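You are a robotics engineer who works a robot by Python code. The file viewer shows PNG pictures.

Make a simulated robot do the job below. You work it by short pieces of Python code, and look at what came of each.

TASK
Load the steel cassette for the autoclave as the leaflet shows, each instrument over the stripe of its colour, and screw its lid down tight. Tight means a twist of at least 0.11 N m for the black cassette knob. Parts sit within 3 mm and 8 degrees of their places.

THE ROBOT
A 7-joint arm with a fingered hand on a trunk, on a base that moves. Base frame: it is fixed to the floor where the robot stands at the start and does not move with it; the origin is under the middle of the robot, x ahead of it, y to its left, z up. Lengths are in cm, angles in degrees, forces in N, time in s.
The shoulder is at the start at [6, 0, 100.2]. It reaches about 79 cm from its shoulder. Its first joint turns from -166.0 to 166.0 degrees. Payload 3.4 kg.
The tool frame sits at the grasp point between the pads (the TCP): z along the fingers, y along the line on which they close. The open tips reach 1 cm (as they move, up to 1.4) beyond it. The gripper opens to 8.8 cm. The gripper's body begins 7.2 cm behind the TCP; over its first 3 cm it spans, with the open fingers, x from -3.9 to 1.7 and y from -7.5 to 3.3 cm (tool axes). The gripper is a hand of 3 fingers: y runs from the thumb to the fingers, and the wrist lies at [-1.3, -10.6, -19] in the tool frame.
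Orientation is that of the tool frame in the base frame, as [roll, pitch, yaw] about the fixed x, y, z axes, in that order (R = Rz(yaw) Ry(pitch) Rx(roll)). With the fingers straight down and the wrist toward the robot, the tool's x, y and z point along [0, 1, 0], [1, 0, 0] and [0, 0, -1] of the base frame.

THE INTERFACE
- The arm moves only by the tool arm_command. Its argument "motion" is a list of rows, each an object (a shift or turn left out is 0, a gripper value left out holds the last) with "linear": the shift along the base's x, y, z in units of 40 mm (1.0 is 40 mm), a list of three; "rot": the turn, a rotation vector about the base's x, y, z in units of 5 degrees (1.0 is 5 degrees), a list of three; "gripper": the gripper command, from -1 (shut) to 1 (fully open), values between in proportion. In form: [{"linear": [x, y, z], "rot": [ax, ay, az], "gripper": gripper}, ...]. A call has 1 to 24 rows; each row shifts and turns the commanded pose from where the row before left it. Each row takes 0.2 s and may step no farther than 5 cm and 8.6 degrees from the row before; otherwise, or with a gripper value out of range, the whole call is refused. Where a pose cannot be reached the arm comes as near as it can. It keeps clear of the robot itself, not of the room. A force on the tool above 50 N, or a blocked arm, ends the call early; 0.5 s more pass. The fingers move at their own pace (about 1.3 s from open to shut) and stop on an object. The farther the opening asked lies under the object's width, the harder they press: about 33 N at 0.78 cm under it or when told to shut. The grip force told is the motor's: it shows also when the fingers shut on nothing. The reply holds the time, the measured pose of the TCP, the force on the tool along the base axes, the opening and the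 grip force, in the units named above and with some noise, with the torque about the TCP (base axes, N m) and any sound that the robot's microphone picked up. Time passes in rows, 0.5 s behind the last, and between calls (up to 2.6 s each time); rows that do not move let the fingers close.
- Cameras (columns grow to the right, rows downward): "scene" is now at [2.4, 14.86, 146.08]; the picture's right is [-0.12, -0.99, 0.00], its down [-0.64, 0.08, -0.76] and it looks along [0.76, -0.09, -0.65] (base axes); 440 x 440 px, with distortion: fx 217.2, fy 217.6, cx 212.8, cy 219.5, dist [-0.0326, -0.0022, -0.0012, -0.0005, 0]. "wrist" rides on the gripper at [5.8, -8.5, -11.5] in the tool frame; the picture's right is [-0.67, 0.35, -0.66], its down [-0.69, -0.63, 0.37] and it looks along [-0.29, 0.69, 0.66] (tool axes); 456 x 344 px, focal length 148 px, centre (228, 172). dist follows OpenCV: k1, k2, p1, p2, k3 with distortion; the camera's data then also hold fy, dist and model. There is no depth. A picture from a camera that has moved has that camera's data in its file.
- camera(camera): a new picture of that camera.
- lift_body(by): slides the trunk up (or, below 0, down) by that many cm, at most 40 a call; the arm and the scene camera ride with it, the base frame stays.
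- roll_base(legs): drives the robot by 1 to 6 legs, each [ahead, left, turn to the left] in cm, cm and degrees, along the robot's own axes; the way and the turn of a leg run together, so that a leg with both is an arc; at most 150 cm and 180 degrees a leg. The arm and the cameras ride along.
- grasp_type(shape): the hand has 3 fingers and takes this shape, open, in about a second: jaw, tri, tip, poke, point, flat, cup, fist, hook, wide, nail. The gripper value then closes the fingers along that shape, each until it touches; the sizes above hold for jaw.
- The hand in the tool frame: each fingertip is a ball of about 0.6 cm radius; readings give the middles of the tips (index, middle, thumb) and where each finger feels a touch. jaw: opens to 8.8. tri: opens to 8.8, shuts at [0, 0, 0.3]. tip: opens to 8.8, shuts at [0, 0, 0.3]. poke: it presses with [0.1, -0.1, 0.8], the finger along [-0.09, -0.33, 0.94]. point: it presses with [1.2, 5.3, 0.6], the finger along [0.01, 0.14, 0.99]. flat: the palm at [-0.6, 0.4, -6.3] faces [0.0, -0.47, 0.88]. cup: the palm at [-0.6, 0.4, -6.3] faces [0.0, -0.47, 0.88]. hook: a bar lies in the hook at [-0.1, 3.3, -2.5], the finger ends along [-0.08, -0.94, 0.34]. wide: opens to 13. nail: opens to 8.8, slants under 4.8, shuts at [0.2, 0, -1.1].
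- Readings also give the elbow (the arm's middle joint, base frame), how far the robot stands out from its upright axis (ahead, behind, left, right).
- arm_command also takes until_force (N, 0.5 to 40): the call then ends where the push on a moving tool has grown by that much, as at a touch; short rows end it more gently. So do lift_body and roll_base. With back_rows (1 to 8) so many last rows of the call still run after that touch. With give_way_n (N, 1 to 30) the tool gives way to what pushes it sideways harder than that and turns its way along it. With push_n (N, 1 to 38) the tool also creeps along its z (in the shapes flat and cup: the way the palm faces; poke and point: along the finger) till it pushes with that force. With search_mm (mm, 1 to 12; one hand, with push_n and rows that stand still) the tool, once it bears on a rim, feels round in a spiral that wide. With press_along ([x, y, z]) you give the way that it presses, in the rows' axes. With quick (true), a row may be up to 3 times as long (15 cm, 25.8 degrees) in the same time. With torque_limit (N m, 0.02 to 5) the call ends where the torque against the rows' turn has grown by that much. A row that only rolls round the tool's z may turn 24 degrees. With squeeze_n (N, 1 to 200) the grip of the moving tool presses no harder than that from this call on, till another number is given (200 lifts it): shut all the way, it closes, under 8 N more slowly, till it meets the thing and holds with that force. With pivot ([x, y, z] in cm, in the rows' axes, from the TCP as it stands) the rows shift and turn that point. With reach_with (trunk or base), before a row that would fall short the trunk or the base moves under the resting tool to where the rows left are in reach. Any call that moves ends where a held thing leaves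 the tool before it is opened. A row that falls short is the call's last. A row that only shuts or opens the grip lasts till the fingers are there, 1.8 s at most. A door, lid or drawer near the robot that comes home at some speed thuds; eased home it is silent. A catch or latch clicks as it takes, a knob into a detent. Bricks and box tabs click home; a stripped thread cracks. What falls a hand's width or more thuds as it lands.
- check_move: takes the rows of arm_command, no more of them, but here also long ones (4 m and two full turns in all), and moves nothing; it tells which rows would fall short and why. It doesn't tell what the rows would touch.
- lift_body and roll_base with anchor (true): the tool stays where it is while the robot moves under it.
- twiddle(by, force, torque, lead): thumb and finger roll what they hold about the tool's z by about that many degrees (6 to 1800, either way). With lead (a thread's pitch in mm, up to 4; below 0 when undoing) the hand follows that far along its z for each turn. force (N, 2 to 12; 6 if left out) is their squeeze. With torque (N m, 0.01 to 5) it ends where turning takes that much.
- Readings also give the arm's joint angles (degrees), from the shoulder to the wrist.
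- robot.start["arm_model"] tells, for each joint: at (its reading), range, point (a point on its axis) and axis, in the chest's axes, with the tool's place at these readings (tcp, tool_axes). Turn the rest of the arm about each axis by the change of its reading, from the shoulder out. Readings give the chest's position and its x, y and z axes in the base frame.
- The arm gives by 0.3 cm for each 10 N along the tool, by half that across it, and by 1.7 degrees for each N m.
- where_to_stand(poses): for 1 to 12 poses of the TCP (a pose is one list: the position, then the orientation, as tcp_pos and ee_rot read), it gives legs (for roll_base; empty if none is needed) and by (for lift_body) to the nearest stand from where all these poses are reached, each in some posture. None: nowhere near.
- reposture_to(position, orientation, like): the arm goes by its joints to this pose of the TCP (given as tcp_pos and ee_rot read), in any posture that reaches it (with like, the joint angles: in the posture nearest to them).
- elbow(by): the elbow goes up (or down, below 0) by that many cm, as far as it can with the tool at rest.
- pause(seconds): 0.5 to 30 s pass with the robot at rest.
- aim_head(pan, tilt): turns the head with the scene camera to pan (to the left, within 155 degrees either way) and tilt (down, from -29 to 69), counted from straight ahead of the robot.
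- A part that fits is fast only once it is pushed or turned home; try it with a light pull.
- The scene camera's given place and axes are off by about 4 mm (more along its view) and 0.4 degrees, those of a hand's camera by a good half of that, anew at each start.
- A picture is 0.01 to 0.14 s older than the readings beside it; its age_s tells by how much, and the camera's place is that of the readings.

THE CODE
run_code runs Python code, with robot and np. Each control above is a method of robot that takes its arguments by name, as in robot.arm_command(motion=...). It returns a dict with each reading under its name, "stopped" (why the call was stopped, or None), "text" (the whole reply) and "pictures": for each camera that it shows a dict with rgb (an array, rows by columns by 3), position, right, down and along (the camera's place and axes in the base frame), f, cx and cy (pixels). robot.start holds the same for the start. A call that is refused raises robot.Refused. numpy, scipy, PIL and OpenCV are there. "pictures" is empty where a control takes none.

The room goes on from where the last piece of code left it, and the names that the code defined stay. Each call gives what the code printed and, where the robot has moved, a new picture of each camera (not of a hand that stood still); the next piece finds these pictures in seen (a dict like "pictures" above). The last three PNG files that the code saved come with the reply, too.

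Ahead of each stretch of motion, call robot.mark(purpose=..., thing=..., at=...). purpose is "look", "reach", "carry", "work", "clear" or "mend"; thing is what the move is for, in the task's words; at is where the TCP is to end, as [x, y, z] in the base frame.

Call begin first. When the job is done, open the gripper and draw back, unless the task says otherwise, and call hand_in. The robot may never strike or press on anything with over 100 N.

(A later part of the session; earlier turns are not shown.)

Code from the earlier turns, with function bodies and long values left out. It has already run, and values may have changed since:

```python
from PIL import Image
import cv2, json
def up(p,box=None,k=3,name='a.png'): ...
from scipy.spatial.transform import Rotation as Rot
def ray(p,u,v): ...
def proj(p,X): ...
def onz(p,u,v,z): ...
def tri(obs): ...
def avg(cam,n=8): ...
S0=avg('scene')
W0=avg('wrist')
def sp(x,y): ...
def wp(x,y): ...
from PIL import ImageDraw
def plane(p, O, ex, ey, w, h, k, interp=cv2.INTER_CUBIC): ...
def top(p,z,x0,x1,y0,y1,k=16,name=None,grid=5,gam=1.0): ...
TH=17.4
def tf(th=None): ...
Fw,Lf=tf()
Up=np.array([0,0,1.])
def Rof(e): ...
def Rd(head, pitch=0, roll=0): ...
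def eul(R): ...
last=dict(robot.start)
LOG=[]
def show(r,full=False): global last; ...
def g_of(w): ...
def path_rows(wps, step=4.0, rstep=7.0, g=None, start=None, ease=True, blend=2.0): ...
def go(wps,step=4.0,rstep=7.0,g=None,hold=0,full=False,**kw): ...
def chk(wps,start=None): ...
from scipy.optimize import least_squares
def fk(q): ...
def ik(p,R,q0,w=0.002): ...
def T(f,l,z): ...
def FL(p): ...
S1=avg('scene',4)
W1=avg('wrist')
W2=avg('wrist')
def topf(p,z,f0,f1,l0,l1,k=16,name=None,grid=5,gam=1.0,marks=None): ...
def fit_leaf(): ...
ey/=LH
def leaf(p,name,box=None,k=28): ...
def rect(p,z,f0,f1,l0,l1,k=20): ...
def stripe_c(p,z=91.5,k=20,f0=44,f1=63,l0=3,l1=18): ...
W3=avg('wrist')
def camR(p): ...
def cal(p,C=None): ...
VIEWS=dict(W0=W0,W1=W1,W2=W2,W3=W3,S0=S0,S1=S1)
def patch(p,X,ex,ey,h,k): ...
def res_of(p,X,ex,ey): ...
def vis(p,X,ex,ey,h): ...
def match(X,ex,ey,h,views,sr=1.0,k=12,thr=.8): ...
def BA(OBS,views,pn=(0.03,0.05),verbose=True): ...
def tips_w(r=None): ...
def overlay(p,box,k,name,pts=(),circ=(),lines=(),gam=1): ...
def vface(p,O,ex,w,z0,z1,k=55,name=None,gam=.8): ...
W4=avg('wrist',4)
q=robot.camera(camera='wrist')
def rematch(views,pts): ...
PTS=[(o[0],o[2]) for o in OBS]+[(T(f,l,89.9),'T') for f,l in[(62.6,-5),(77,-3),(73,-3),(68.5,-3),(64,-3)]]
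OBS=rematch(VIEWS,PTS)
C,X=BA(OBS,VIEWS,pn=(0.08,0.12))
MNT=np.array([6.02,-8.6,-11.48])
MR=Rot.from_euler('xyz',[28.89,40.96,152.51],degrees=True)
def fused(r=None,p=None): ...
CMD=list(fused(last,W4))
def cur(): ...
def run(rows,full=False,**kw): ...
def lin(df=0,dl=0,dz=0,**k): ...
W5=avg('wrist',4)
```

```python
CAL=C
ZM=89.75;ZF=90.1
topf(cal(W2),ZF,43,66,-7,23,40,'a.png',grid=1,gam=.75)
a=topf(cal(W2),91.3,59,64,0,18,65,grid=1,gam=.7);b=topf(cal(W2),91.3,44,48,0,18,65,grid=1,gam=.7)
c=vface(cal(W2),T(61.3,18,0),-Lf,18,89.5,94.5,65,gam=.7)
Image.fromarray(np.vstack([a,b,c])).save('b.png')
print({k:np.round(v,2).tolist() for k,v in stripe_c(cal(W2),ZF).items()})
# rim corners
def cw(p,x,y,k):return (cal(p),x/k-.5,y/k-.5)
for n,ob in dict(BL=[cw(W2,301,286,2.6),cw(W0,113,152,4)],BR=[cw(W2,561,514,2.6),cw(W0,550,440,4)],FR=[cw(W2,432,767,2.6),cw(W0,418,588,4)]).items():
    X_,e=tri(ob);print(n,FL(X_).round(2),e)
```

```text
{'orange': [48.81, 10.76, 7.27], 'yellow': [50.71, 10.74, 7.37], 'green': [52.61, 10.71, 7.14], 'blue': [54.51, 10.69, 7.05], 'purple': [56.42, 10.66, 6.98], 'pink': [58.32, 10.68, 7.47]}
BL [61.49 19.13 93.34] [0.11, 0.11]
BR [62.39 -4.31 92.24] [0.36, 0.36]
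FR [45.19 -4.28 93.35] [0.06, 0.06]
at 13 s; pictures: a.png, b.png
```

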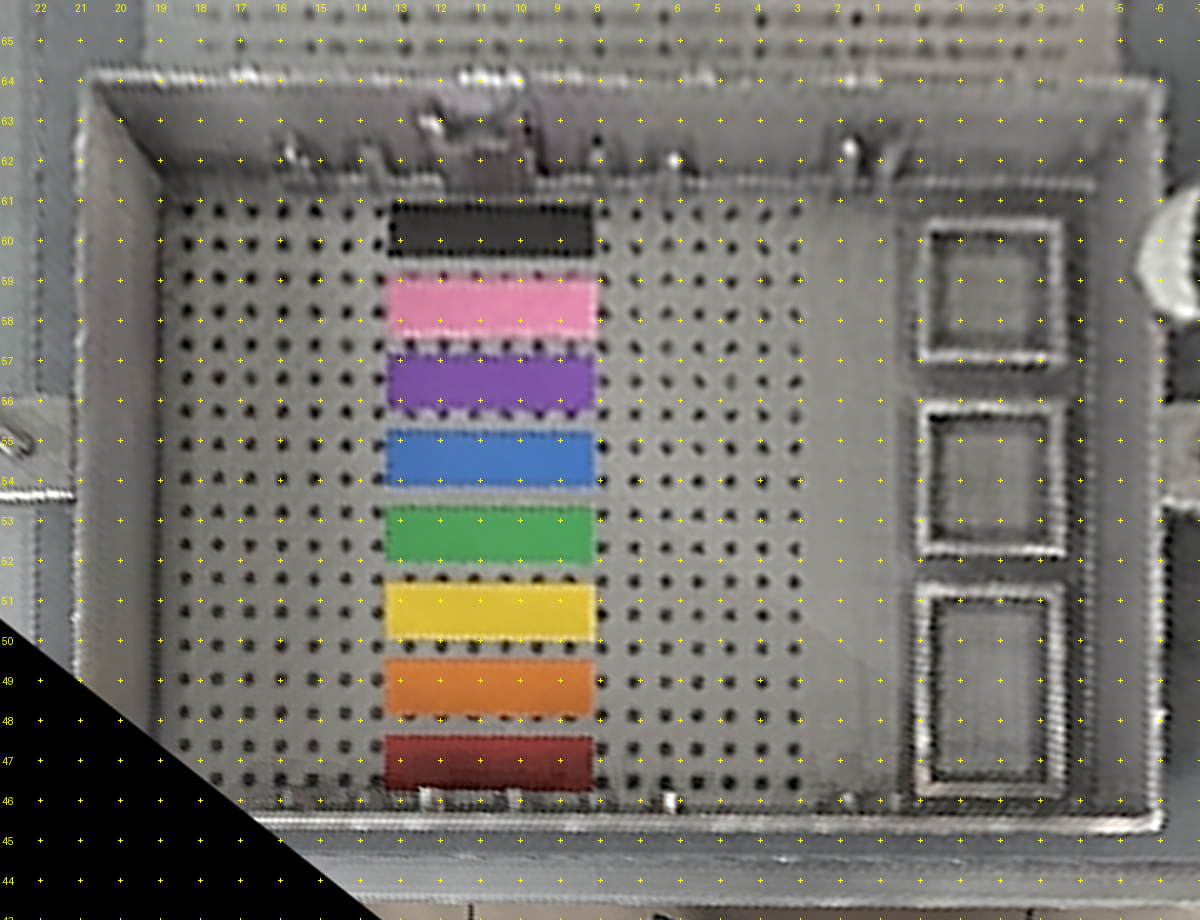

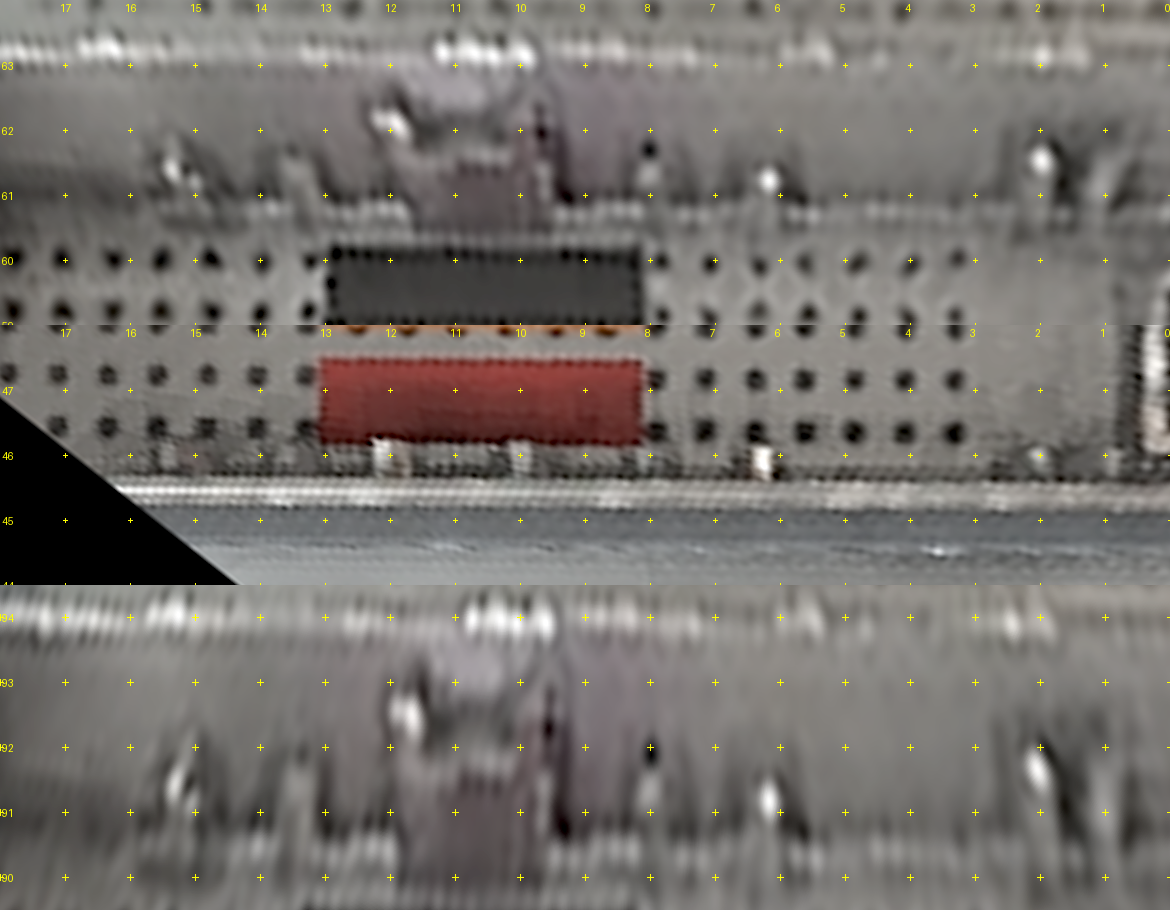

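```python
HC=16.9
robot.mark(purpose='carry',thing='blue rack',at=list(T(53.56,14.38,91.3).round(1)))
p,R=cur();f,l,z=FL(p)
go([(T(f,l,94),None),(T(f-1.5,l+1,98),Rd(TH+3)),(T(56,11,99),Rd(HC+80)),(T(53.56,14.38,96.2),Rd(HC+90))],step=3.5,rstep=7)
W6=avg('wrist',4);S6=avg('scene',2)
up(W6,None,2.6,'a.png');topf(cal(W6),ZF,43,66,-7,23,40,'b.png',grid=1,gam=.75)
```

```text
t 16.6 stop None p [46.78, 29.66, 96.18] r [179.9, -0.1, -163.0] F [1.2, -0.1, -0.6] T [-0.01, 0.0, 0.02] w 0.92 gf 13.8 
   tips [[0.48, 1.0, 0.32], [-0.89, 0.99, 0.24], [0.07, -0.98, 0.14]] q [22.4, 40.6, 78.0, 96.4, -9.2, 53.6, -58.0] {'touch': [[0.52, 0.6, 0.28], [-0.87, 0.61, 0.36], [0.08, -0.62, 0.21]], "joints allow a turn about the tool's z of": [60.0, -80.0]}
   FL [53.56 14.32 96.16] err [-0.   -0.06 -0.04] [0.01 0.1  0.1 ]
at 17 s; pictures: scene, wrist, a.png, b.png
```

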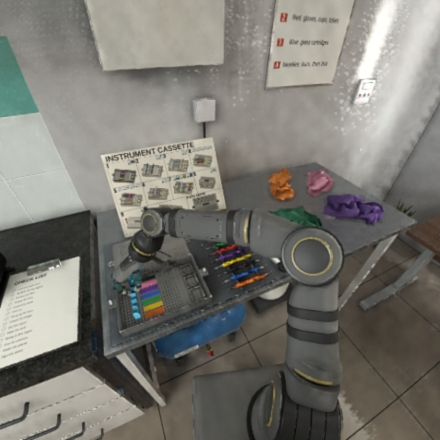

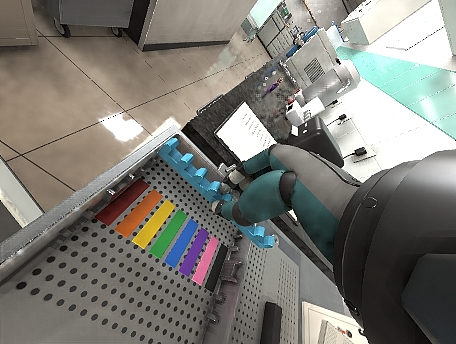

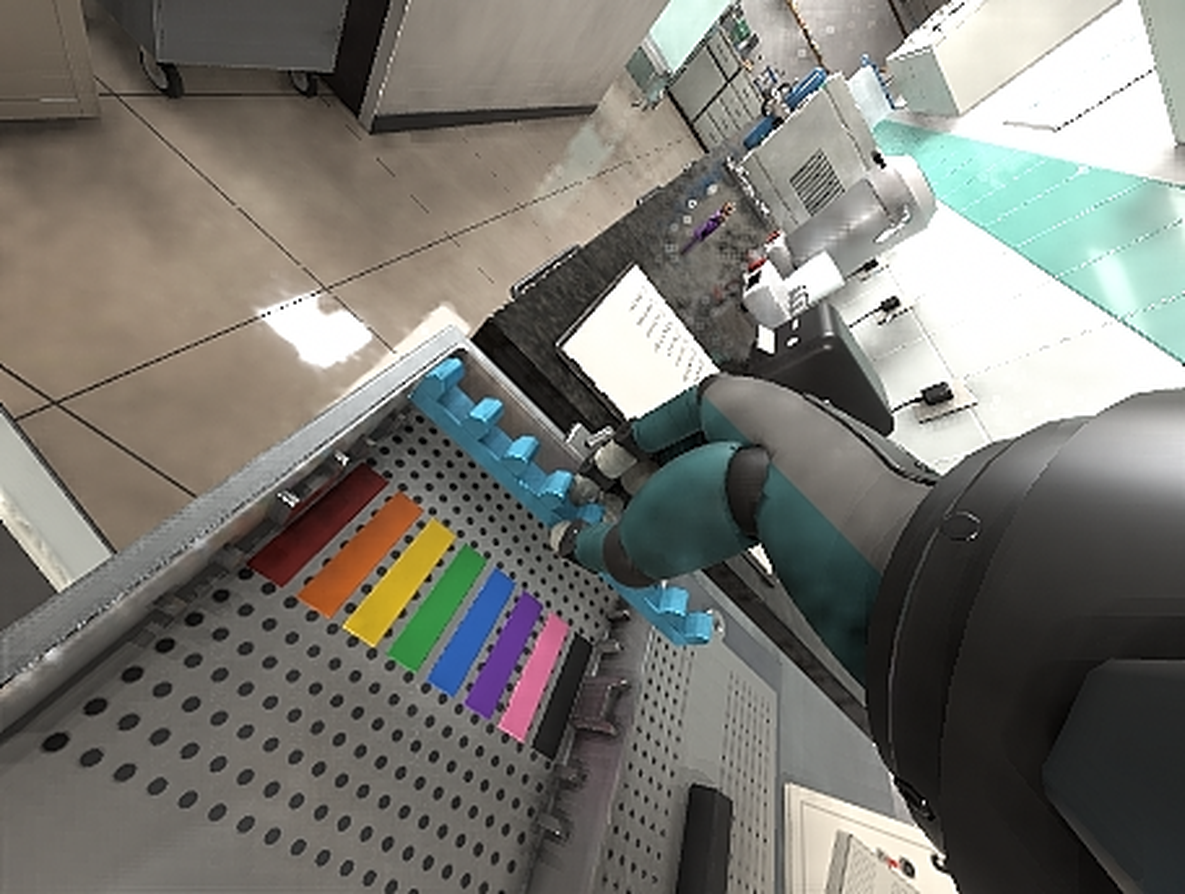

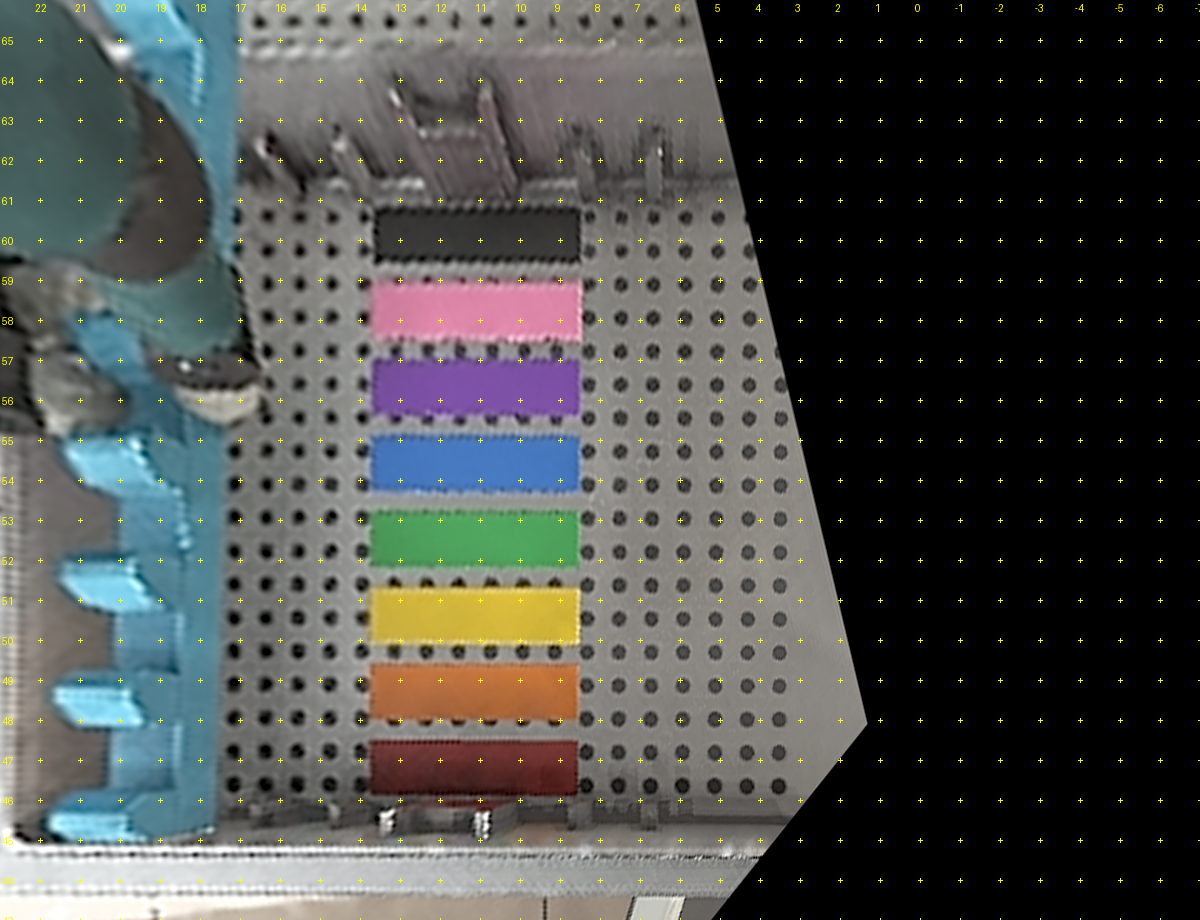

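```python
def holes(p,z,f0,f1,l0,l1,k=30):
    im=rect(p,z,f0,f1,l0,l1,k).astype(np.float32);g=im.mean(2)
    ok=cv2.erode((im.sum(2)>0).astype(np.uint8),np.ones((21,21),np.uint8))
    d=cv2.GaussianBlur(g,(0,0),.28*k)-cv2.GaussianBlur(g,(0,0),.11*k);m=cv2.GaussianBlur(g,(0,0),.28*k)
    ch=cv2.dilate((im.max(2)-im.min(2)>35).astype(np.uint8),np.ones((int(.7*k),)*2,np.uint8))
    pk=(d==cv2.dilate(d,np.ones((int(.5*k),)*2,np.uint8)))&(d>.1*m)&(ok>0)&(ch==0)
    out=[]
    for y,x in zip(*np.nonzero(pk)):
        if min(x,y)<2 or x>d.shape[1]-3 or y>d.shape[0]-3:continue
        dx=-.5*(d[y,x+1]-d[y,x-1])/(d[y,x-1]-2*d[y,x]+d[y,x+1]-1e-9);dy=-.5*(d[y+1,x]-d[y-1,x])/(d[y-1,x]-2*d[y,x]+d[y+1,x]-1e-9)
        out.append((f1-(y+dy+.5)/k,l1-(x+dx+.5)/k))
    return np.array(out)
def fitgrid(H,f0,l0,pf=.833,pl=.8,a=0):
    x=np.array([f0,l0,pf,pl,a])
    for it in range(5):
        c,s=np.cos(x[4]),np.sin(x[4]);D=H-x[:2];ij=np.round(np.c_[(D[:,0]*c+D[:,1]*s)/x[2],(-D[:,0]*s+D[:,1]*c)/x[3]])
        def f(x):
            c,s=np.cos(x[4]),np.sin(x[4]);A=ij*x[2:4];return (np.c_[A[:,0]*c-A[:,1]*s,A[:,0]*s+A[:,1]*c]+x[:2]-H).ravel()
        x=least_squares(f,x,loss='cauchy',f_scale=.03).x
    e=np.linalg.norm(f(x).reshape(-1,2),axis=1);return x,ij,e
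H2=holes(cal(W2),ZF,46,61.1,2.6,18.8);H6=holes(cal(W6),ZF,46,61,3,17.4)
g2=fitgrid(H2,53.2,7.1,a=-.008);g6=fitgrid(H6,53.05,7.5,a=-.005)
for g in(g2,g6):print(g[0],np.degrees(g[0][4]),len(g[2]),np.median(g[2]),g[1].min(0),g[1].max(0))
print(stripe_c(cal(W6),ZF,l1=16))
```

```text
[ 5.31328387e+01  7.13609591e+00  8.35471379e-01  8.00712168e-01
 -6.54224957e-03] -0.37484328900073094 193 0.011581256010978981 [-8. -5.] [ 9. 14.]
[ 5.30362835e+01  7.50283569e+00  8.35218143e-01  8.02529671e-01
 -5.09250184e-03] -0.29177886271543824 130 0.007146388862622109 [-8. -5.] [ 9. 12.]
{'orange': (np.float64(48.70588743093923), np.float64(11.107631215469613), np.float64(7.24)), 'yellow': (np.float64(50.60001720578114), np.float64(11.097109428768066), np.float64(7.265000000000001)), 'green': (np.float64(52.502939646201874), np.float64(11.087989941033646), np.float64(7.2075000000000005)), 'blue': (np.float64(54.40113282601176), np.float64(11.092277758561051), np.float64(7.227500000000001)), 'purple': (np.float64(56.29834024896265), np.float64(11.068724066390041), np.float64(7.2299999999999995)), 'pink': (np.float64(58.223354047699026), np.float64(11.032423580786027), np.float64(7.4425))}
at 17 s; pictures: none, as the robot has not moved
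```

```python
def setpose(p,pos,R):
    q=dict(p);q['position']=np.array(pos,float);M=R if isinstance(R,np.ndarray) else R.as_matrix();q['right'],q['down'],q['along']=M[:,0],M[:,1],M[:,2];return q
def tag(p,r=None):
    P_,R_=fused(r,p);q=setpose(p,P_+R_.apply(MNT),R_*MR);q['tcp']=(P_,R_);q.pop('all',None);return q
for n,r in dict(W0=robot.start,W1=LOG[0],W2=LOG[1],W3=LOG[2],W4=LOG[3],W5=LOG[5],W6=LOG[6]).items():globals()[n]=tag(globals()[n],r)
CAS=np.array([*T(53.5,10.9,90.1),17.05])
def Cs(a,b,h=0,CAS_=None):
    c=CAS if CAS_ is None else CAS_;F,L=tf(c[3]);a,b,h=np.broadcast_arrays(a,b,h)
    return c[:3]+a[...,None]*F+b[...,None]*L+h[...,None]*Up
def toC(X):
    F,L=tf(CAS[3]);X=np.array(X)-CAS[:3];return np.stack([X@F,X@L,X[...,2]],-1)
def hole_ab(ij):return np.c_[(ij[:,0]-.5)*.8345,ij[:,1]*.8-3.6]
HOBS={}
for n,H,g in(('W2',H2,g2),('W6',H6,g6)):
    ok=g[2]<.06;p=cal(globals()[n]) if False else None
    HOBS[n]=(g[1][ok],H[ok])
# pixel positions of the holes (with the poses that were used to rectify)
def regrid(p,f0,l0):
    H=holes(p,ZF,46,61.1,2.6,18.8);g=fitgrid(H,f0,l0,a=-.006);ok=g[2]<.06
    return hole_ab(g[1][ok]),proj(p,np.array([T(f,l,ZF) for f,l in H[ok]])),g[0]
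HOBS={'W2':regrid(cal(W2),53.13,7.13),'W6':regrid(cal(W6),53.04,7.5)};print(HOBS['W2'][2],HOBS['W6'][2])
VIEWS=dict(W0=W0,W1=W1,W2=W2,W3=W3,W4=W4,W6=W6,S0=S0,S1=S1)
def BA2(OBS,views,pn=(0.05,0.06)):
    vn=list(views);nv=len(vn);n=len(OBS)
    idx={v:[i for i,o in enumerate(OBS) if v in o[1]] for v in vn};uv={v:np.array([OBS[i][1][v] for i in idx[v]]) for v in vn}
    def un(x):return {'w':x[:6],'s':x[6:12]},x[12:16],x[16:16+6*nv].reshape(nv,6),x[16+6*nv:].reshape(n,3)
    def f(x,rep=False):
        C,cas,D,X=un(x);out=[x[:3]/.2,x[3:6]/.22,x[6:9]/.35,x[9:12]/.35,(D[:,:3]/pn[0]).ravel(),(D[:,3:]/pn[1]).ravel()]
        for j,v in enumerate(vn):
            key='s' if 'dist' in views[v] else 'w';p=cal(views[v],{key:C[key]+D[j]});es=[]
            if idx[v]:es.append(proj(p,X[idx[v]])-uv[v])
            if v in HOBS:es.append(proj(p,Cs(HOBS[v][0][:,0],HOBS[v][0][:,1],0,cas))-HOBS[v][1])
            if not es:continue
            e=np.vstack(es)
            if rep:print(v,len(e),np.median(np.abs(e),0).round(2),D[j].round(2))
            e=e.ravel()/.2;out.append(np.sign(e)*np.sqrt(2*np.log1p(e*e/2)))
        return np.concatenate(out)
    x0=np.concatenate([CAL['w'],CAL['s'],CAS,np.zeros(6*nv),np.array([o[0] for o in OBS]).ravel()])
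    r=least_squares(f,x0,max_nfev=60);C,cas,D,X=un(r.x)
    f(r.x,True);sd=np.sqrt(np.diag(np.linalg.inv(r.jac.T@r.jac+1e-9*np.eye(len(r.x)))))
    print('w',C['w'].round(3),sd[:6].round(2),'tool',MR.apply(C['w'][:3]).round(2));print('s',C['s'].round(3),sd[6:12].round(2));print('cas',FL(cas[:3]).round(2),cas[3].round(2),sd[12:16].round(2))
    return C,cas,X
C,cas,X=BA2(OBS,VIEWS)
```

```text
[ 5.31026159e+01  7.16836083e+00  8.34443883e-01  7.99743444e-01
 -6.40103945e-03] [ 5.29666200e+01  7.36212243e+00  8.33359656e-01  8.00742838e-01
 -5.56991479e-03]
W0 72 [0.02 0.03] [-0.    0.   -0.01  0.02  0.01 -0.01]
W1 62 [0.03 0.03] [ 0.02 -0.05  0.01  0.04 -0.    0.05]
W2 239 [0.04 0.03] [ 0.02  0.03  0.   -0.07 -0.01  0.01]
W3 37 [0.02 0.04] [ 0.03 -0.01  0.    0.02  0.   -0.03]
W4 24 [0.02 0.02] [-0.06  0.02 -0.01  0.01 -0.01 -0.02]
W6 110 [0.03 0.07] [-0.02  0.02  0.01 -0.02  0.03  0.01]
S0 83 [0.03 0.04] [ 0.    0.01 -0.01  0.    0.01 -0.01]
S1 86 [0.05 0.05] [-0.01 -0.   -0.   -0.   -0.01  0.01]
w [-0.189  0.055 -0.123 -0.016  0.339  0.152] [0.12 0.08 0.13 0.07 0.06 0.08] tool [ 0.12 -0.19  0.06]
s [-0.236  0.109 -0.46  -0.023 -0.222  0.01 ] [0.13 0.22 0.14 0.14 0.1  0.1 ]
cas [53.36 10.76 90.06] 16.95 [0.05 0.04 0.18 0.09]
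at 17 s; pictures: none, as the robot has not moved
```

```python
CAL=C;CAS=cas
for o,x in zip(OBS,X):o[0]=x
def topc(p,h,a0,a1,b0,b1,k=40,name=None,grid=1,gam=.75,lines=()):
    F,L=tf(CAS[3]);im=plane(p,Cs(a1,b1,h),-L,-F,b1-b0,a1-a0,k);return annot(im,a0,a1,b0,b1,k,name,grid,gam,lines)
def annot(im,a0,a1,b0,b1,k,name,grid,gam,lines=()):
    im=Image.fromarray((255*(im/255.)**gam).astype(np.uint8));d=ImageDraw.Draw(im)
    if grid:
        for x in np.arange(np.ceil(a0/grid)*grid,a1,grid):
            d.text((2,(a1-x)*k-5),'%g'%x,fill=(255,255,0))
            for y in np.arange(np.ceil(b0/grid)*grid,b1,grid):
                u,v=(b1-y)*k,(a1-x)*k;d.line([u-2,v,u+2,v],fill=(255,255,0));d.line([u,v-2,u,v+2],fill=(255,255,0))
        for y in np.arange(np.ceil(b0/grid)*grid,b1,grid):d.text(((b1-y)*k-5,2),'%g'%y,fill=(255,255,0))
    for L in lines:d.line([((b1-b)*k,(a1-a)*k) for a,b in L],fill=(255,0,0))
    if name:im.save(name)
    return im
def intool(p):
    # the picture with its pose in the tool frame
    q=cal(setpose(p,MNT,MR));return q
def topt(p,z,x0,x1,y0,y1,k=50,name=None,grid=1,gam=.75,lines=()):
    # view along tool z: up = tool y, left = tool x
    im=plane(intool(p),[x1,y1,z],[-1,0,0],[0,-1,0],x1-x0,y1-y0,k);return annot(im,y0,y1,x0,x1,k,name,grid,gam,lines)
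def tool_of(q):
    # tool pose from a registered (calibrated) picture
    m=intool(q);R=camR(q)@camR(m).T;return q['position']-R@m['position'],Rot.from_matrix(R)
def reg(p,area=(-7.4,7.5,-8.1,8.1),verbose=True):
    q=cal(p);F,L=tf(CAS[3]);k=30;a0,a1,b0,b1=area
    for it in range(2):
        global Fw,Lf
        sv=(Fw,Lf);Fw,Lf=F,L
        try:
            o=FL(CAS[:3]);H=holes(q,CAS[2],o[0]+a0,o[0]+a1,o[1]+b0,o[1]+b1)-o[:2]
        finally: Fw,Lf=sv
        if len(H)<12:print('reg: few holes',len(H));return q
        ij=np.c_[H[:,0]/.8345+.5,(H[:,1]+3.6)/.8];off=np.angle(np.exp(2j*np.pi*ij).mean(0))/2/np.pi
        I=np.round(ij-off);ok=np.abs(ij-off-I).max(1)<.13
        ab=hole_ab(I[ok]);uv=proj(q,Cs(H[ok,0],H[ok,1]));X=Cs(ab[:,0],ab[:,1]);q0=cal(p)
        def f(x):
            e=(proj(cal(q0,{'w':x}),X)-uv).ravel()/.15;return np.concatenate([np.sign(e)*np.sqrt(2*np.log1p(e*e/2)),x[:3]/.15,x[3:]/.08])
        x=least_squares(f,np.zeros(6)).x;q=cal(q0,{'w':x})
    if verbose:print('reg n',ok.sum(),'shift C',(toC(q['position'])-toC(q0['position'])).round(2),'rot',x[3:].round(2),'res',np.median(np.abs(proj(q,X)-uv)).round(2))
    return q
def head(R):y=R.apply([0,1,0]);return np.degrees(np.arctan2(y[1],y[0]))
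def rep(q):
    P_,R_=tool_of(q);F,L=tf(CAS[3]);z=R_.apply([0,0,1]);print('tool in C',toC(P_).round(2),'head',round(head(R_)-CAS[3],2),'tilt',np.degrees([z@F,z@L]).round(2),'| cmd',toC(CMD[0]).round(2),round(head(CMD[1])-CAS[3],2));return P_,R_
Q6=reg(W6);rep(Q6);Q2=reg(W2)
a=topt(W5,1.2,-10,10,-2,3,58);b=topt(W6,1.2,-10,10,-2,3,58)
Image.fromarray(np.vstack([a,b])).save('a.png')
F,L=tf(CAS[3])
def wallv(q,a,b0=-11,b1=7,k=65):return annot(plane(q,Cs(a,b1,4.5),-L,-Up,b1-b0,5,k),-.5,4.5,b0,b1,k,None,1,.7)
Image.fromarray(np.vstack([wallv(Q6,7.5),wallv(Q2,7.5),topc(Q6,1.2,-9.5,-6,-11,7,65),topc(Q2,1.2,-9.5,-6,-11,7,65)])).save('b.png')
```

```text
reg n 112 shift C [-0.   -0.02 -0.03] rot [-0.01  0.05  0.01] res 0.05
tool in C [0.22 3.69 6.1 ] head 90.05 tilt [-0.04  0.02] | cmd [0.17 3.6  6.13] 89.95
reg n 186 shift C [-0.   -0.01  0.01] rot [-0.09 -0.   -0.02] res 0.04
at 17 s; pictures: a.png, b.png
```

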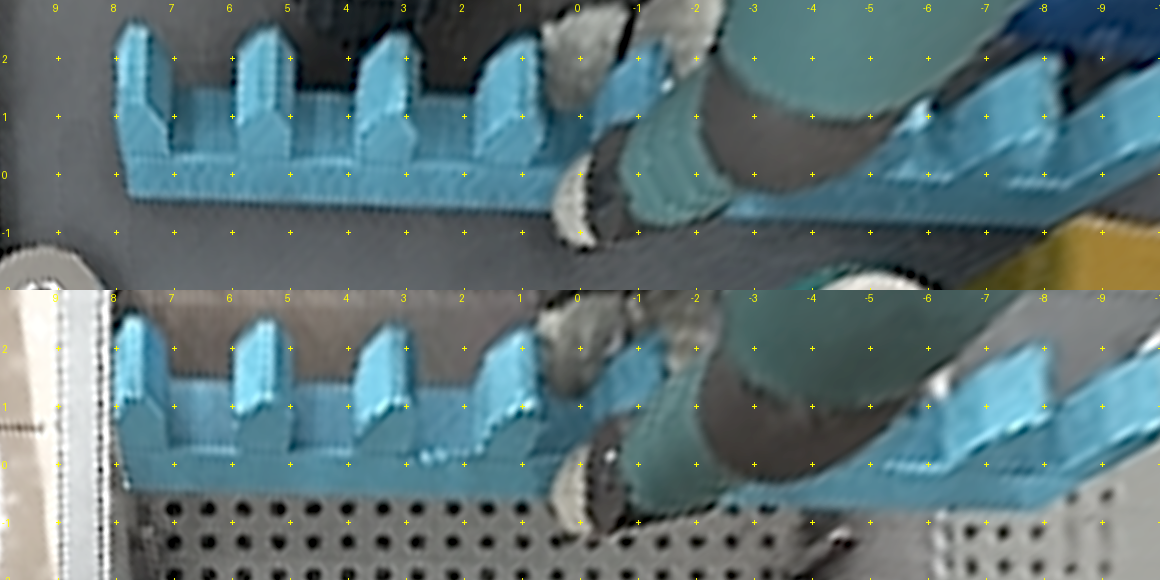

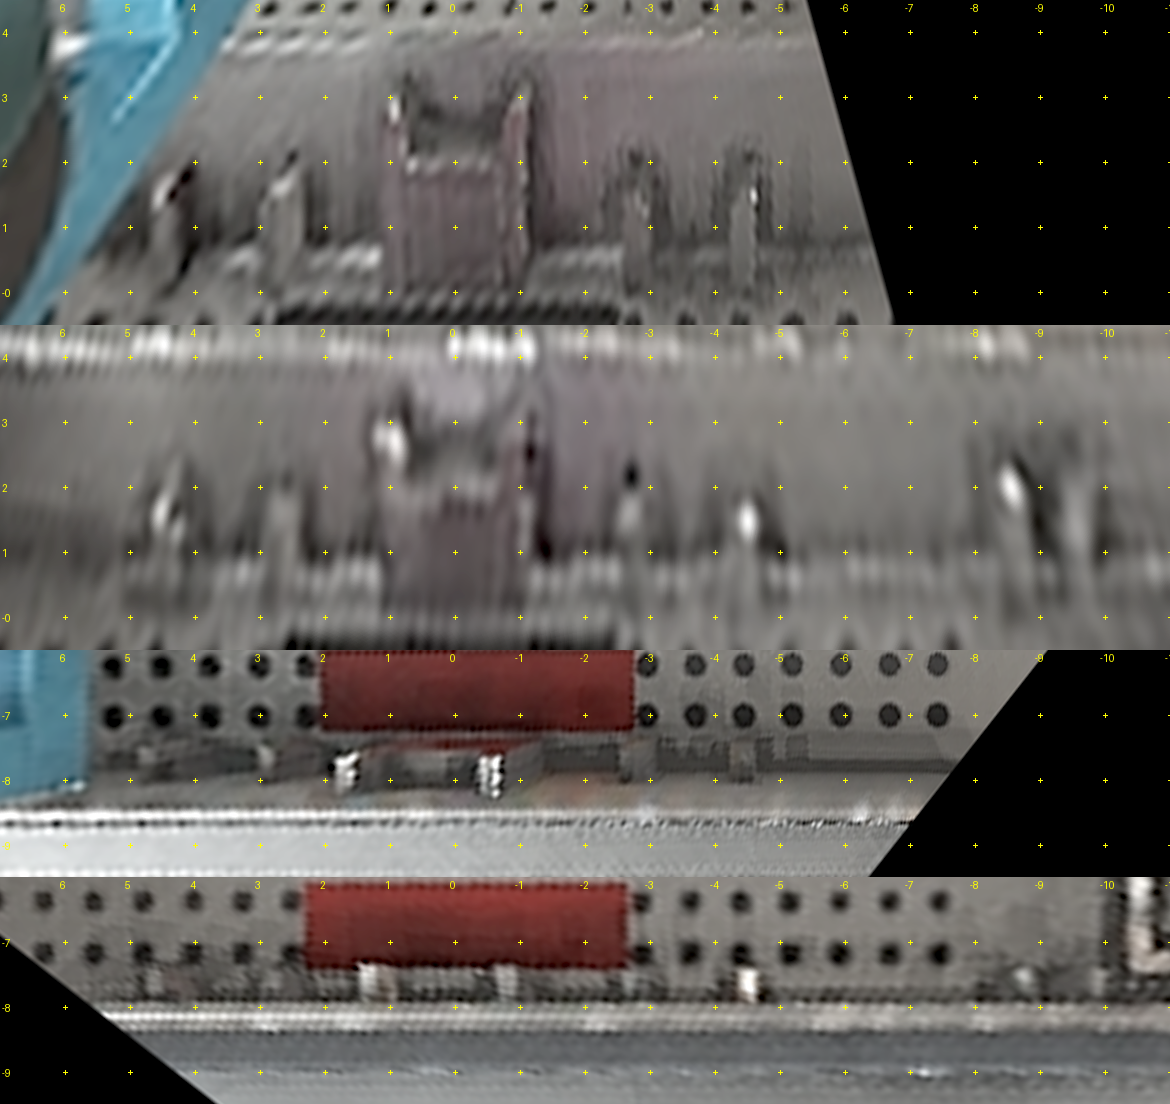

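```python
def sync(q,w=.85):
    P_,R_=tool_of(q);CMD[0]=CMD[0]+w*(P_-CMD[0]);CMD[1]=Rot.from_rotvec(w*(R_*CMD[1].inv()).as_rotvec())*CMD[1]
def RC(h,pitch=0,roll=0):return Rd(CAS[3]+h,pitch,roll)
def look(n=4,register=True,**k):
    p=tag(avg('wrist',n));return p
def seg(p,R=None,d=.4):
    # even short rows from CMD to p
    return path_rows([(p,R)],step=d,rstep=2,ease=False)
def chain(*parts):
    # parts: (pos,R,step) legs, continuous
    st=cur();rows=[]
    for p,R,d in parts:
        R=R if R is not None else st[1]
        rows+=path_rows([(p,R)],step=d,rstep=5,ease=False,start=st);st=(np.array(p,float),R)
    return rows
sync(Q6)
r=run(chain((Cs(-.1,3.6,5.2),RC(91.2),.5),(Cs(-.1,3.6,1.6),None,.45),(Cs(-.1,3.6,.9),None,.2)),until_force=3,full=True)
W7=look();Q7=reg(W7);rep(Q7)
up(W7,(100,100,330,330),5,'a.png');topc(Q7,0,-10,10,-8,10,50,'b.png')
```

```text
t: 19.7
tcp_pos: [46.55, 29.49, 91.64]
ee_rot: [-179.8, 0.0, -161.9]
wrist_force: [-1.8, 1.2, -2.0]
torque: [0.02, -0.01, 0.01]
width: 0.77
gripper_force: 14.1
shape: jaw
fingertips: [[0.48, 1.0, 0.32], [-0.89, 0.99, 0.24], [-0.08, -0.98, 0.19]]
touch: [[0.54, 0.58, 0.33], [-0.89, 0.58, 0.36], [0.0, -0.55, 0.16]]
joint angles: [21.1, 44.0, 74.3, 100.9, -11.5, 47.7, -60.4]
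elbow: [36.02, -6.67, 118.24]
joints allow a turn about the tool's z of: [60.0, -90.0]
trunk travel left (down, up): [-47.5, 11.5]
robot x, y, heading: [11.8, -3.1, 0.0]
stands out: [45.0, 26.6, 37.1, 26.6]
chest position: [11.49, -2.78, 100.08]
chest axes: [[1.0, 0.0, 0.0003], [0.0, 1.0, -0.0009], [-0.0003, 0.0009, 1.0]]
head pan, tilt: [-6.7, 40.4]
stopped in row 13: the force on the tool changed by as much as was asked; the commanded pose now lies on the row's line, as far along as the tool got
   FL [53.26 14.23 91.57] err [-0.02 -0.13  0.61] [-0.2   0.04 -0.09]
reg n 84 shift C [-0.12 -0.07 -0.05] rot [0.03 0.02 0.01] res 0.06
tool in C [-0.15  3.62  1.45] head 91.13 tilt [-0.03 -0.16] | cmd [-0.12  3.47  1.51] 91.2
at 20 s; pictures: scene, wrist, a.png, b.png
```

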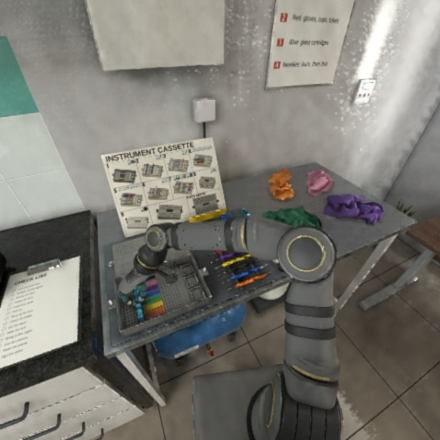

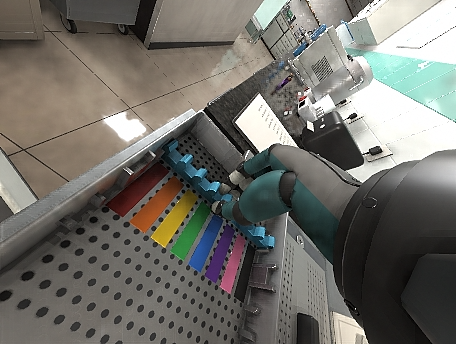

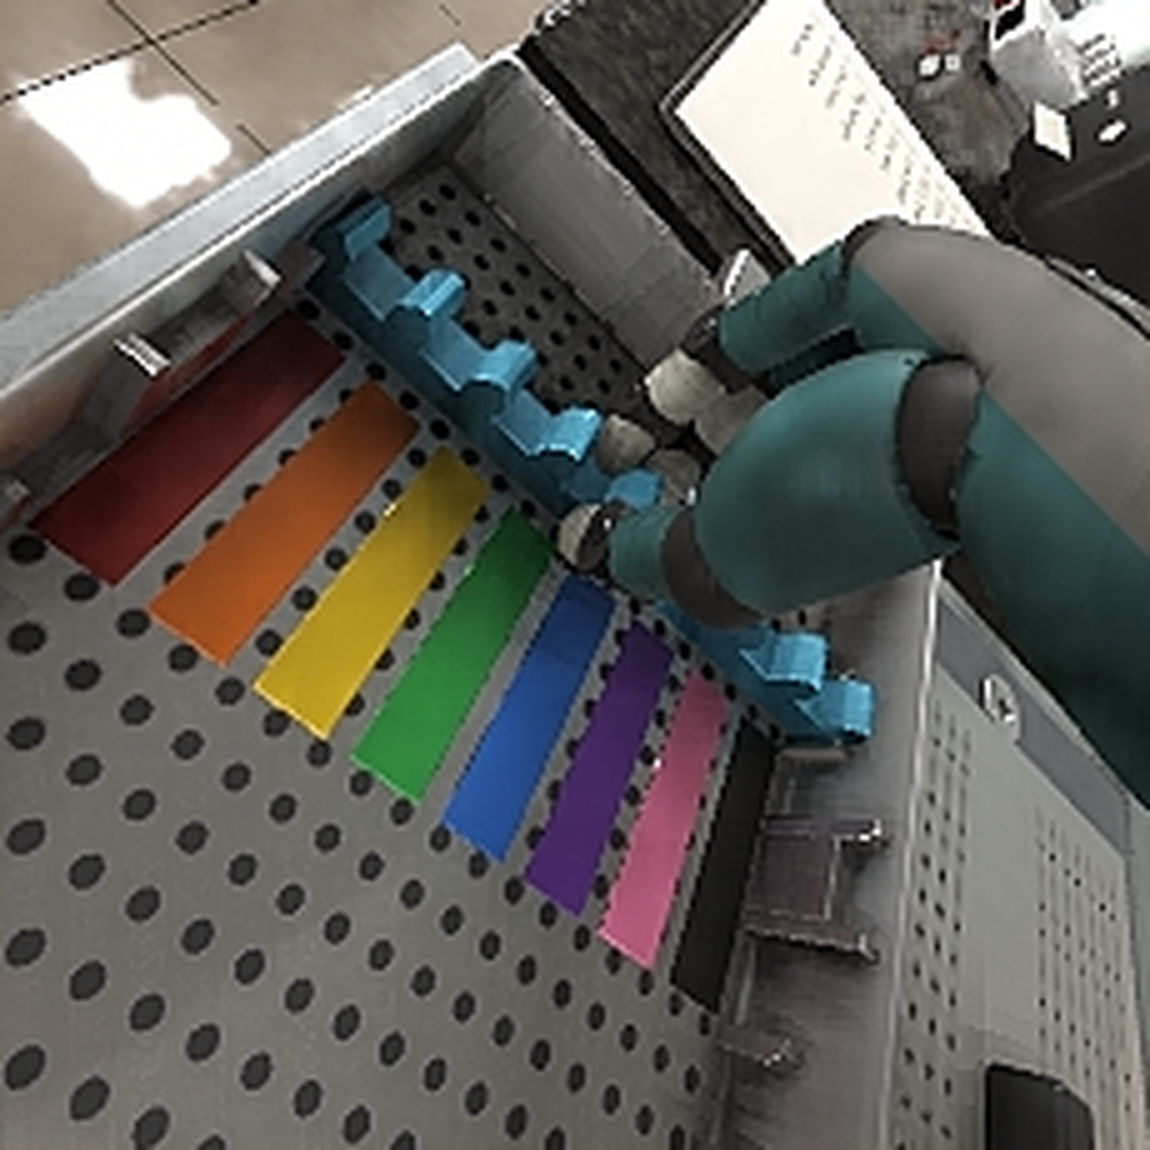

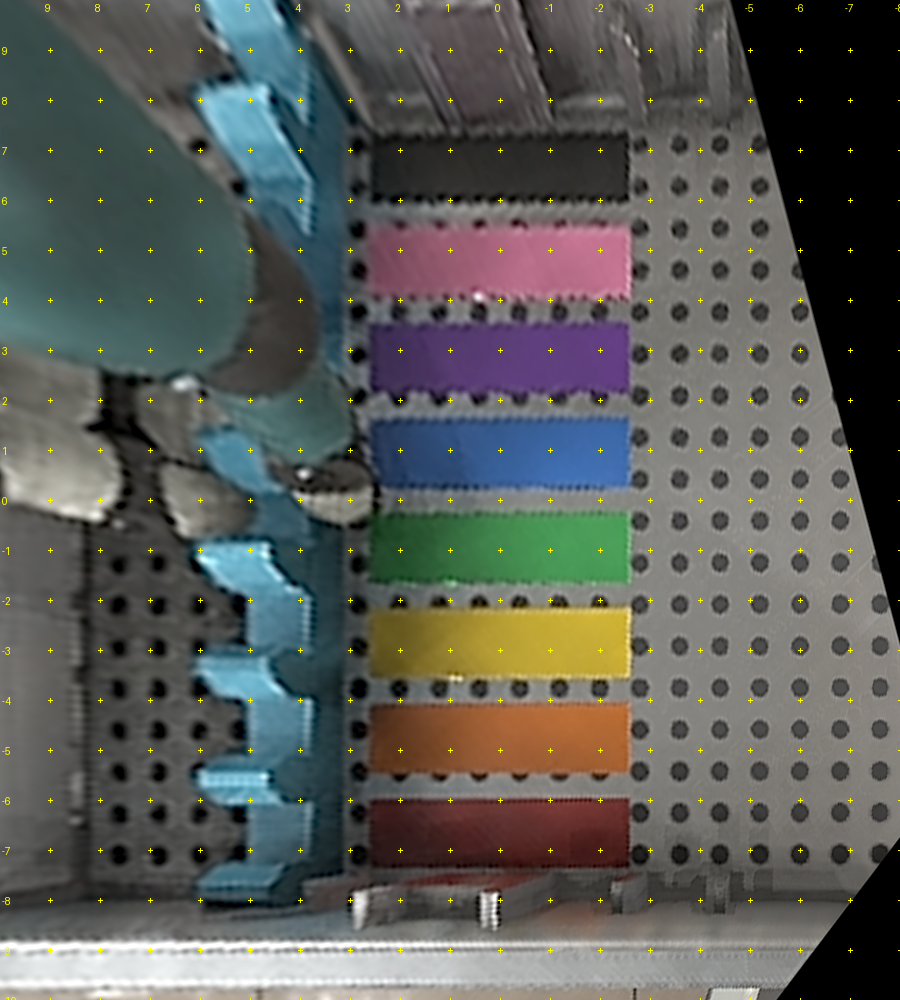

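```python
sync(Q7)
robot.mark(purpose='work',thing='blue rack',at=list(Cs(-.1,3.6,1.15).round(1)))
r=run(chain((Cs(-.12,3.6,.75),None,.12))+[{}]*2,until_force=7,full=True)
W8=look();Q8=reg(W8);rep(Q8)
up(W8,(100,100,330,330),5,'a.png');topc(Q8,0,-10,10,-8,10,50,'b.png')
```

```text
t: 21.7
tcp_pos: [46.62, 29.64, 91.34]
ee_rot: [-179.8, 0.0, -161.8]
wrist_force: [-1.3, -1.0, 2.4]
torque: [0.02, 0.02, -0.04]
width: 0.77
gripper_force: 13.9
shape: jaw
fingertips: [[0.48, 1.0, 0.32], [-0.89, 0.99, 0.24], [-0.08, -0.98, 0.19]]
touch: [[0.48, 0.58, 0.26], [-0.88, 0.52, 0.37], [-0.06, -0.6, 0.23]]
joint angles: [20.8, 44.2, 74.0, 101.0, -11.6, 47.4, -60.5]
elbow: [36.14, -6.4, 117.68]
joints allow a turn about the tool's z of: [60.0, -100.0]
trunk travel left (down, up): [-47.5, 11.5]
robot x, y, heading: [11.8, -3.1, 0.0]
stands out: [45.0, 26.6, 37.1, 26.6]
chest position: [11.47, -2.82, 100.08]
chest axes: [[1.0, 0.0, 0.0006], [0.0, 1.0, -0.0005], [-0.0006, 0.0005, 1.0]]
head pan, tilt: [-6.7, 40.4]
stopped in row 7: the force on the tool changed by as much as was asked; the commanded pose now lies on the row's line, as far along as the tool got
   FL [53.3  14.32 91.31] err [ 0.03 -0.04  0.5 ] [-0.06  0.01  0.07]
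reg n 84 shift C [-0.07 -0.05 -0.05] rot [-0.02  0.03  0.03] res 0.06
tool in C [-0.13  3.64  1.21] head 91.14 tilt [-0.02 -0.15] | cmd [-0.09  3.56  1.25] 91.14
at 22 s; pictures: scene, wrist, a.png, b.png
```

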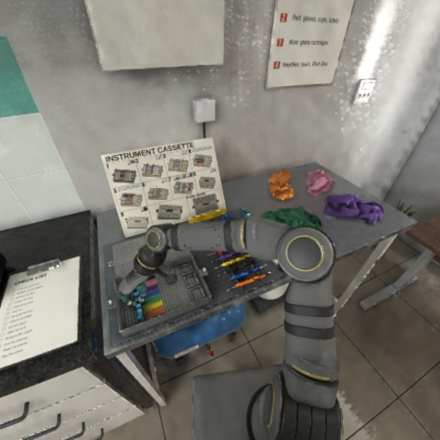

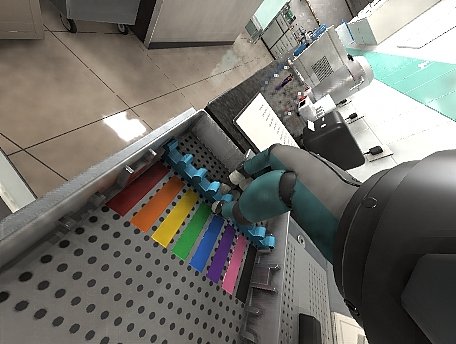

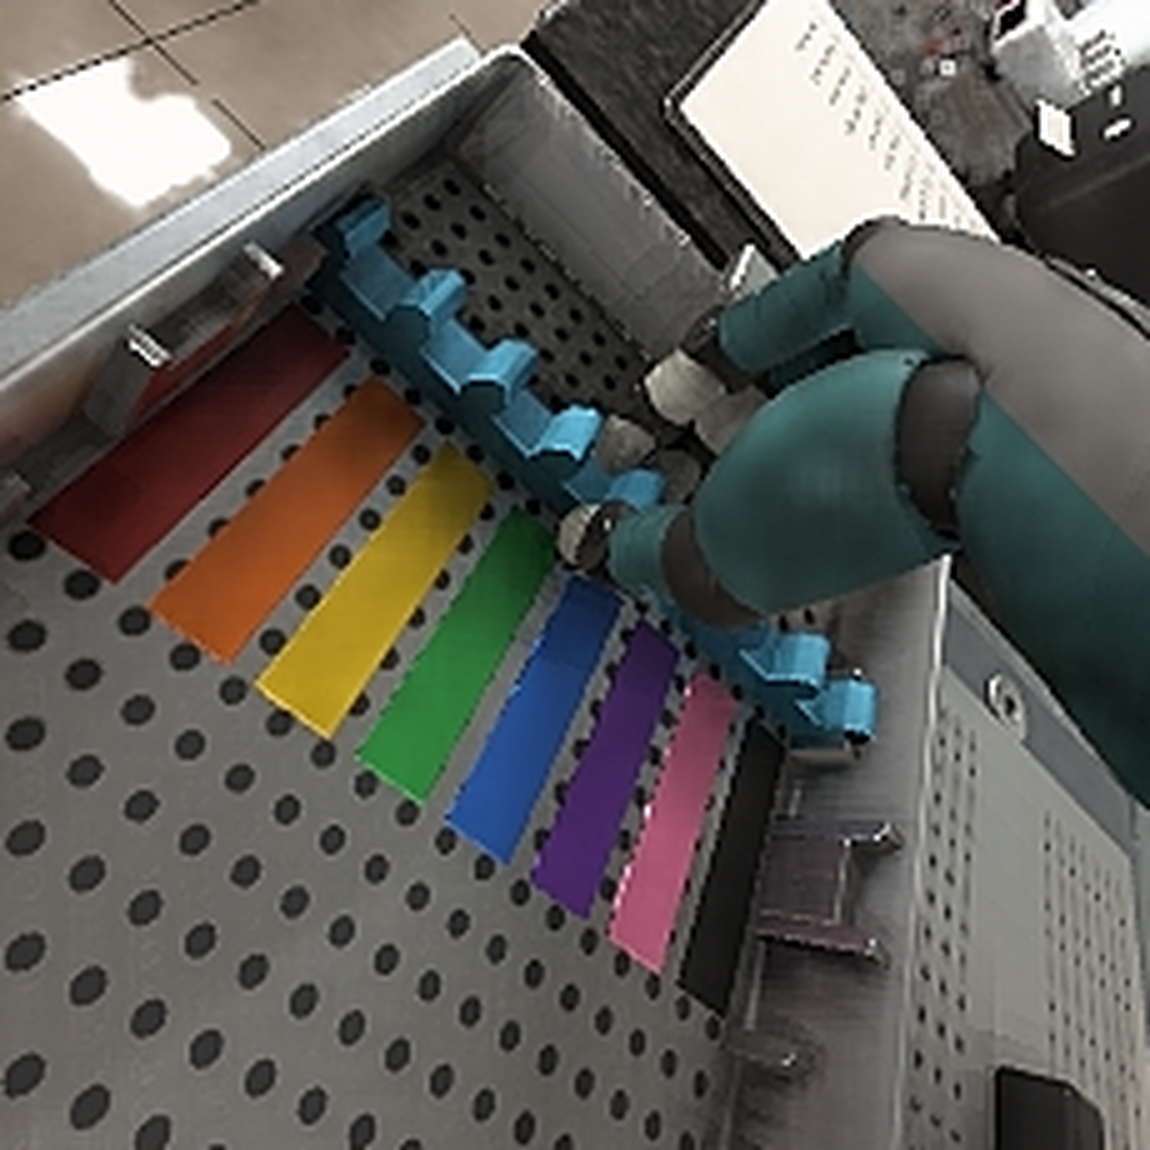

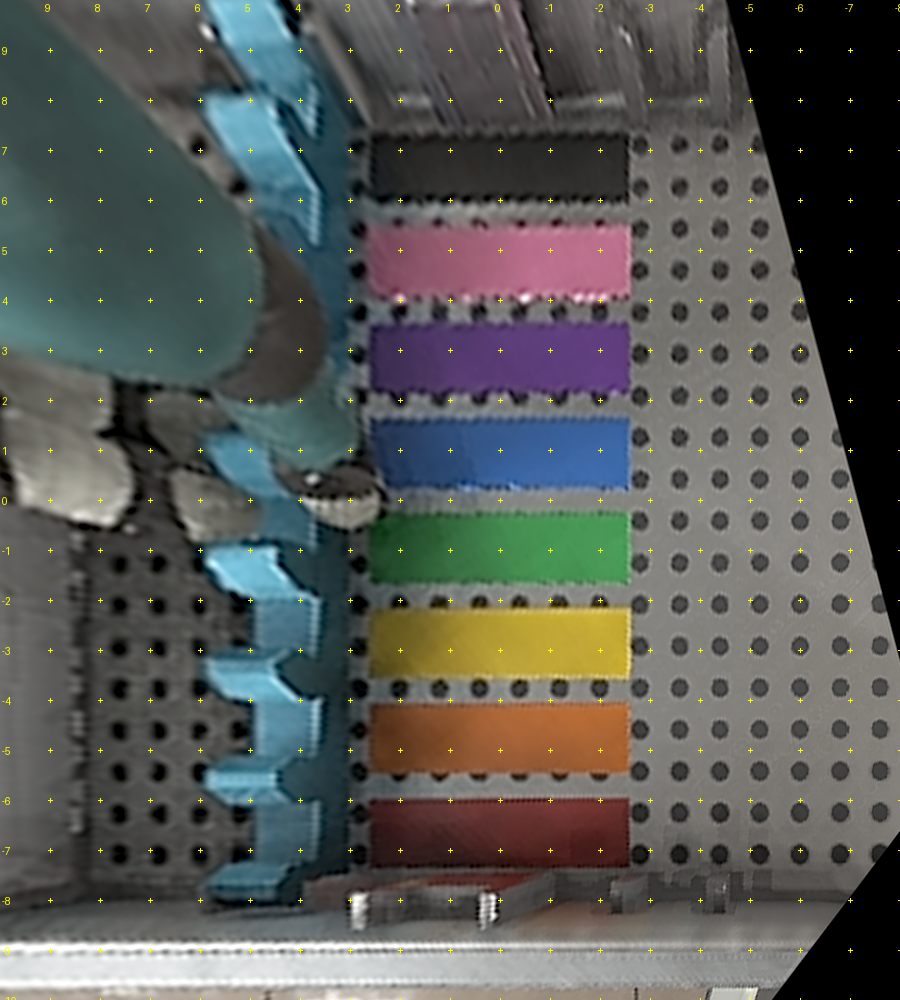

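```python
sync(Q8)
P0=tool_of(Q8)[0]
wps=[(Cs(-.1,3.6,6.5),None),(T(57,4,99.5),Rd(TH+40)),(T(66,-22,99),Rd(TH-55)),(T(69.8,-32.4,95.5),Rd(TH-90))]
chk(wps+[(T(70,-32.5,90.9),None)])
robot.mark(purpose='clear',thing='blue rack',at=list(Cs(-.1,3.6,6.5).round(1)))
r=run([dict(gripper=g_of(2.6))])
robot.mark(purpose='reach',thing='second blue rack',at=list(T(70,-32.5,90.9).round(1)))
r=go(wps,step=3.5,rstep=8)
W9=look();S9=avg('scene',2)
up(W9,None,2.6,'a.png');topf(cal(W9),89.7,59,81,-42,-22,50,'b.png',grid=1,gam=.8);up(S9,(100,200,300,350),5,'c.png')
```

```text
every row is in reach
fingertips at the last pose, as now bent (base frame): [[77.3, -11.0, 90.6], [75.9, -11.4, 90.6], [76.2, -9.2, 90.7]]
t 23.0 stop None p [46.52, 29.55, 91.18] r [-179.8, 0.0, -161.9] F [-1.2, -0.1, -0.2] T [-0.02, -0.02, 0.04] w 2.53 gf 0.0 
   tips [[0.49, 1.95, 0.26], [-0.91, 1.9, 0.31], [0.08, -1.96, 0.35]] q [20.9, 44.2, 74.0, 101.1, -11.6, 47.2, -60.5] {'mean force': [-0.85, -0.13, 1.17], "joints allow a turn about the tool's z of": [60.0, -100.0]}
   FL [53.27 14.29 91.21] err [ 0.01 -0.1  -0.06] [-0.01 -0.01 -0.05]
t 28.4 stop None p [74.01, -7.41, 96.59] r [-179.9, 0.2, 28.4] F [0.0, -0.6, 1.0] T [-0.02, -0.01, -0.01] w 2.53 gf 0.2 
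   tips [[0.49, 1.95, 0.26], [-0.91, 1.9, 0.31], [0.08, -1.96, 0.35]] q [141.9, -61.9, 102.7, 60.0, 33.7, 67.0, 46.3] {"joints allow a turn about the tool's z of": [20.0, -100.0]}
   FL [ 68.47 -29.25  96.56] err [-0.11 -0.17 -0.06] [ 0.06  0.21 -0.19]
t 29.4 stop None p [76.21, -10.29, 95.32] r [179.9, 0.2, 17.3] F [-0.6, -0.3, 0.8] T [0.01, 0.04, 0.0] w 2.53 gf 0.0 
   tips [[0.49, 1.95, 0.26], [-0.91, 1.9, 0.31], [0.08, -1.96, 0.35]] q [156.7, -69.4, 103.5, 38.1, 35.1, 78.8, 59.5] {"joints allow a turn about the tool's z of": [0.0, -100.0]}
   FL [ 69.68 -32.62  95.29] err [-0.09 -0.17 -0.19] [-0.08  0.23 -0.1 ]
at 29 s; pictures: scene, wrist, a.png, b.png, c.png
```

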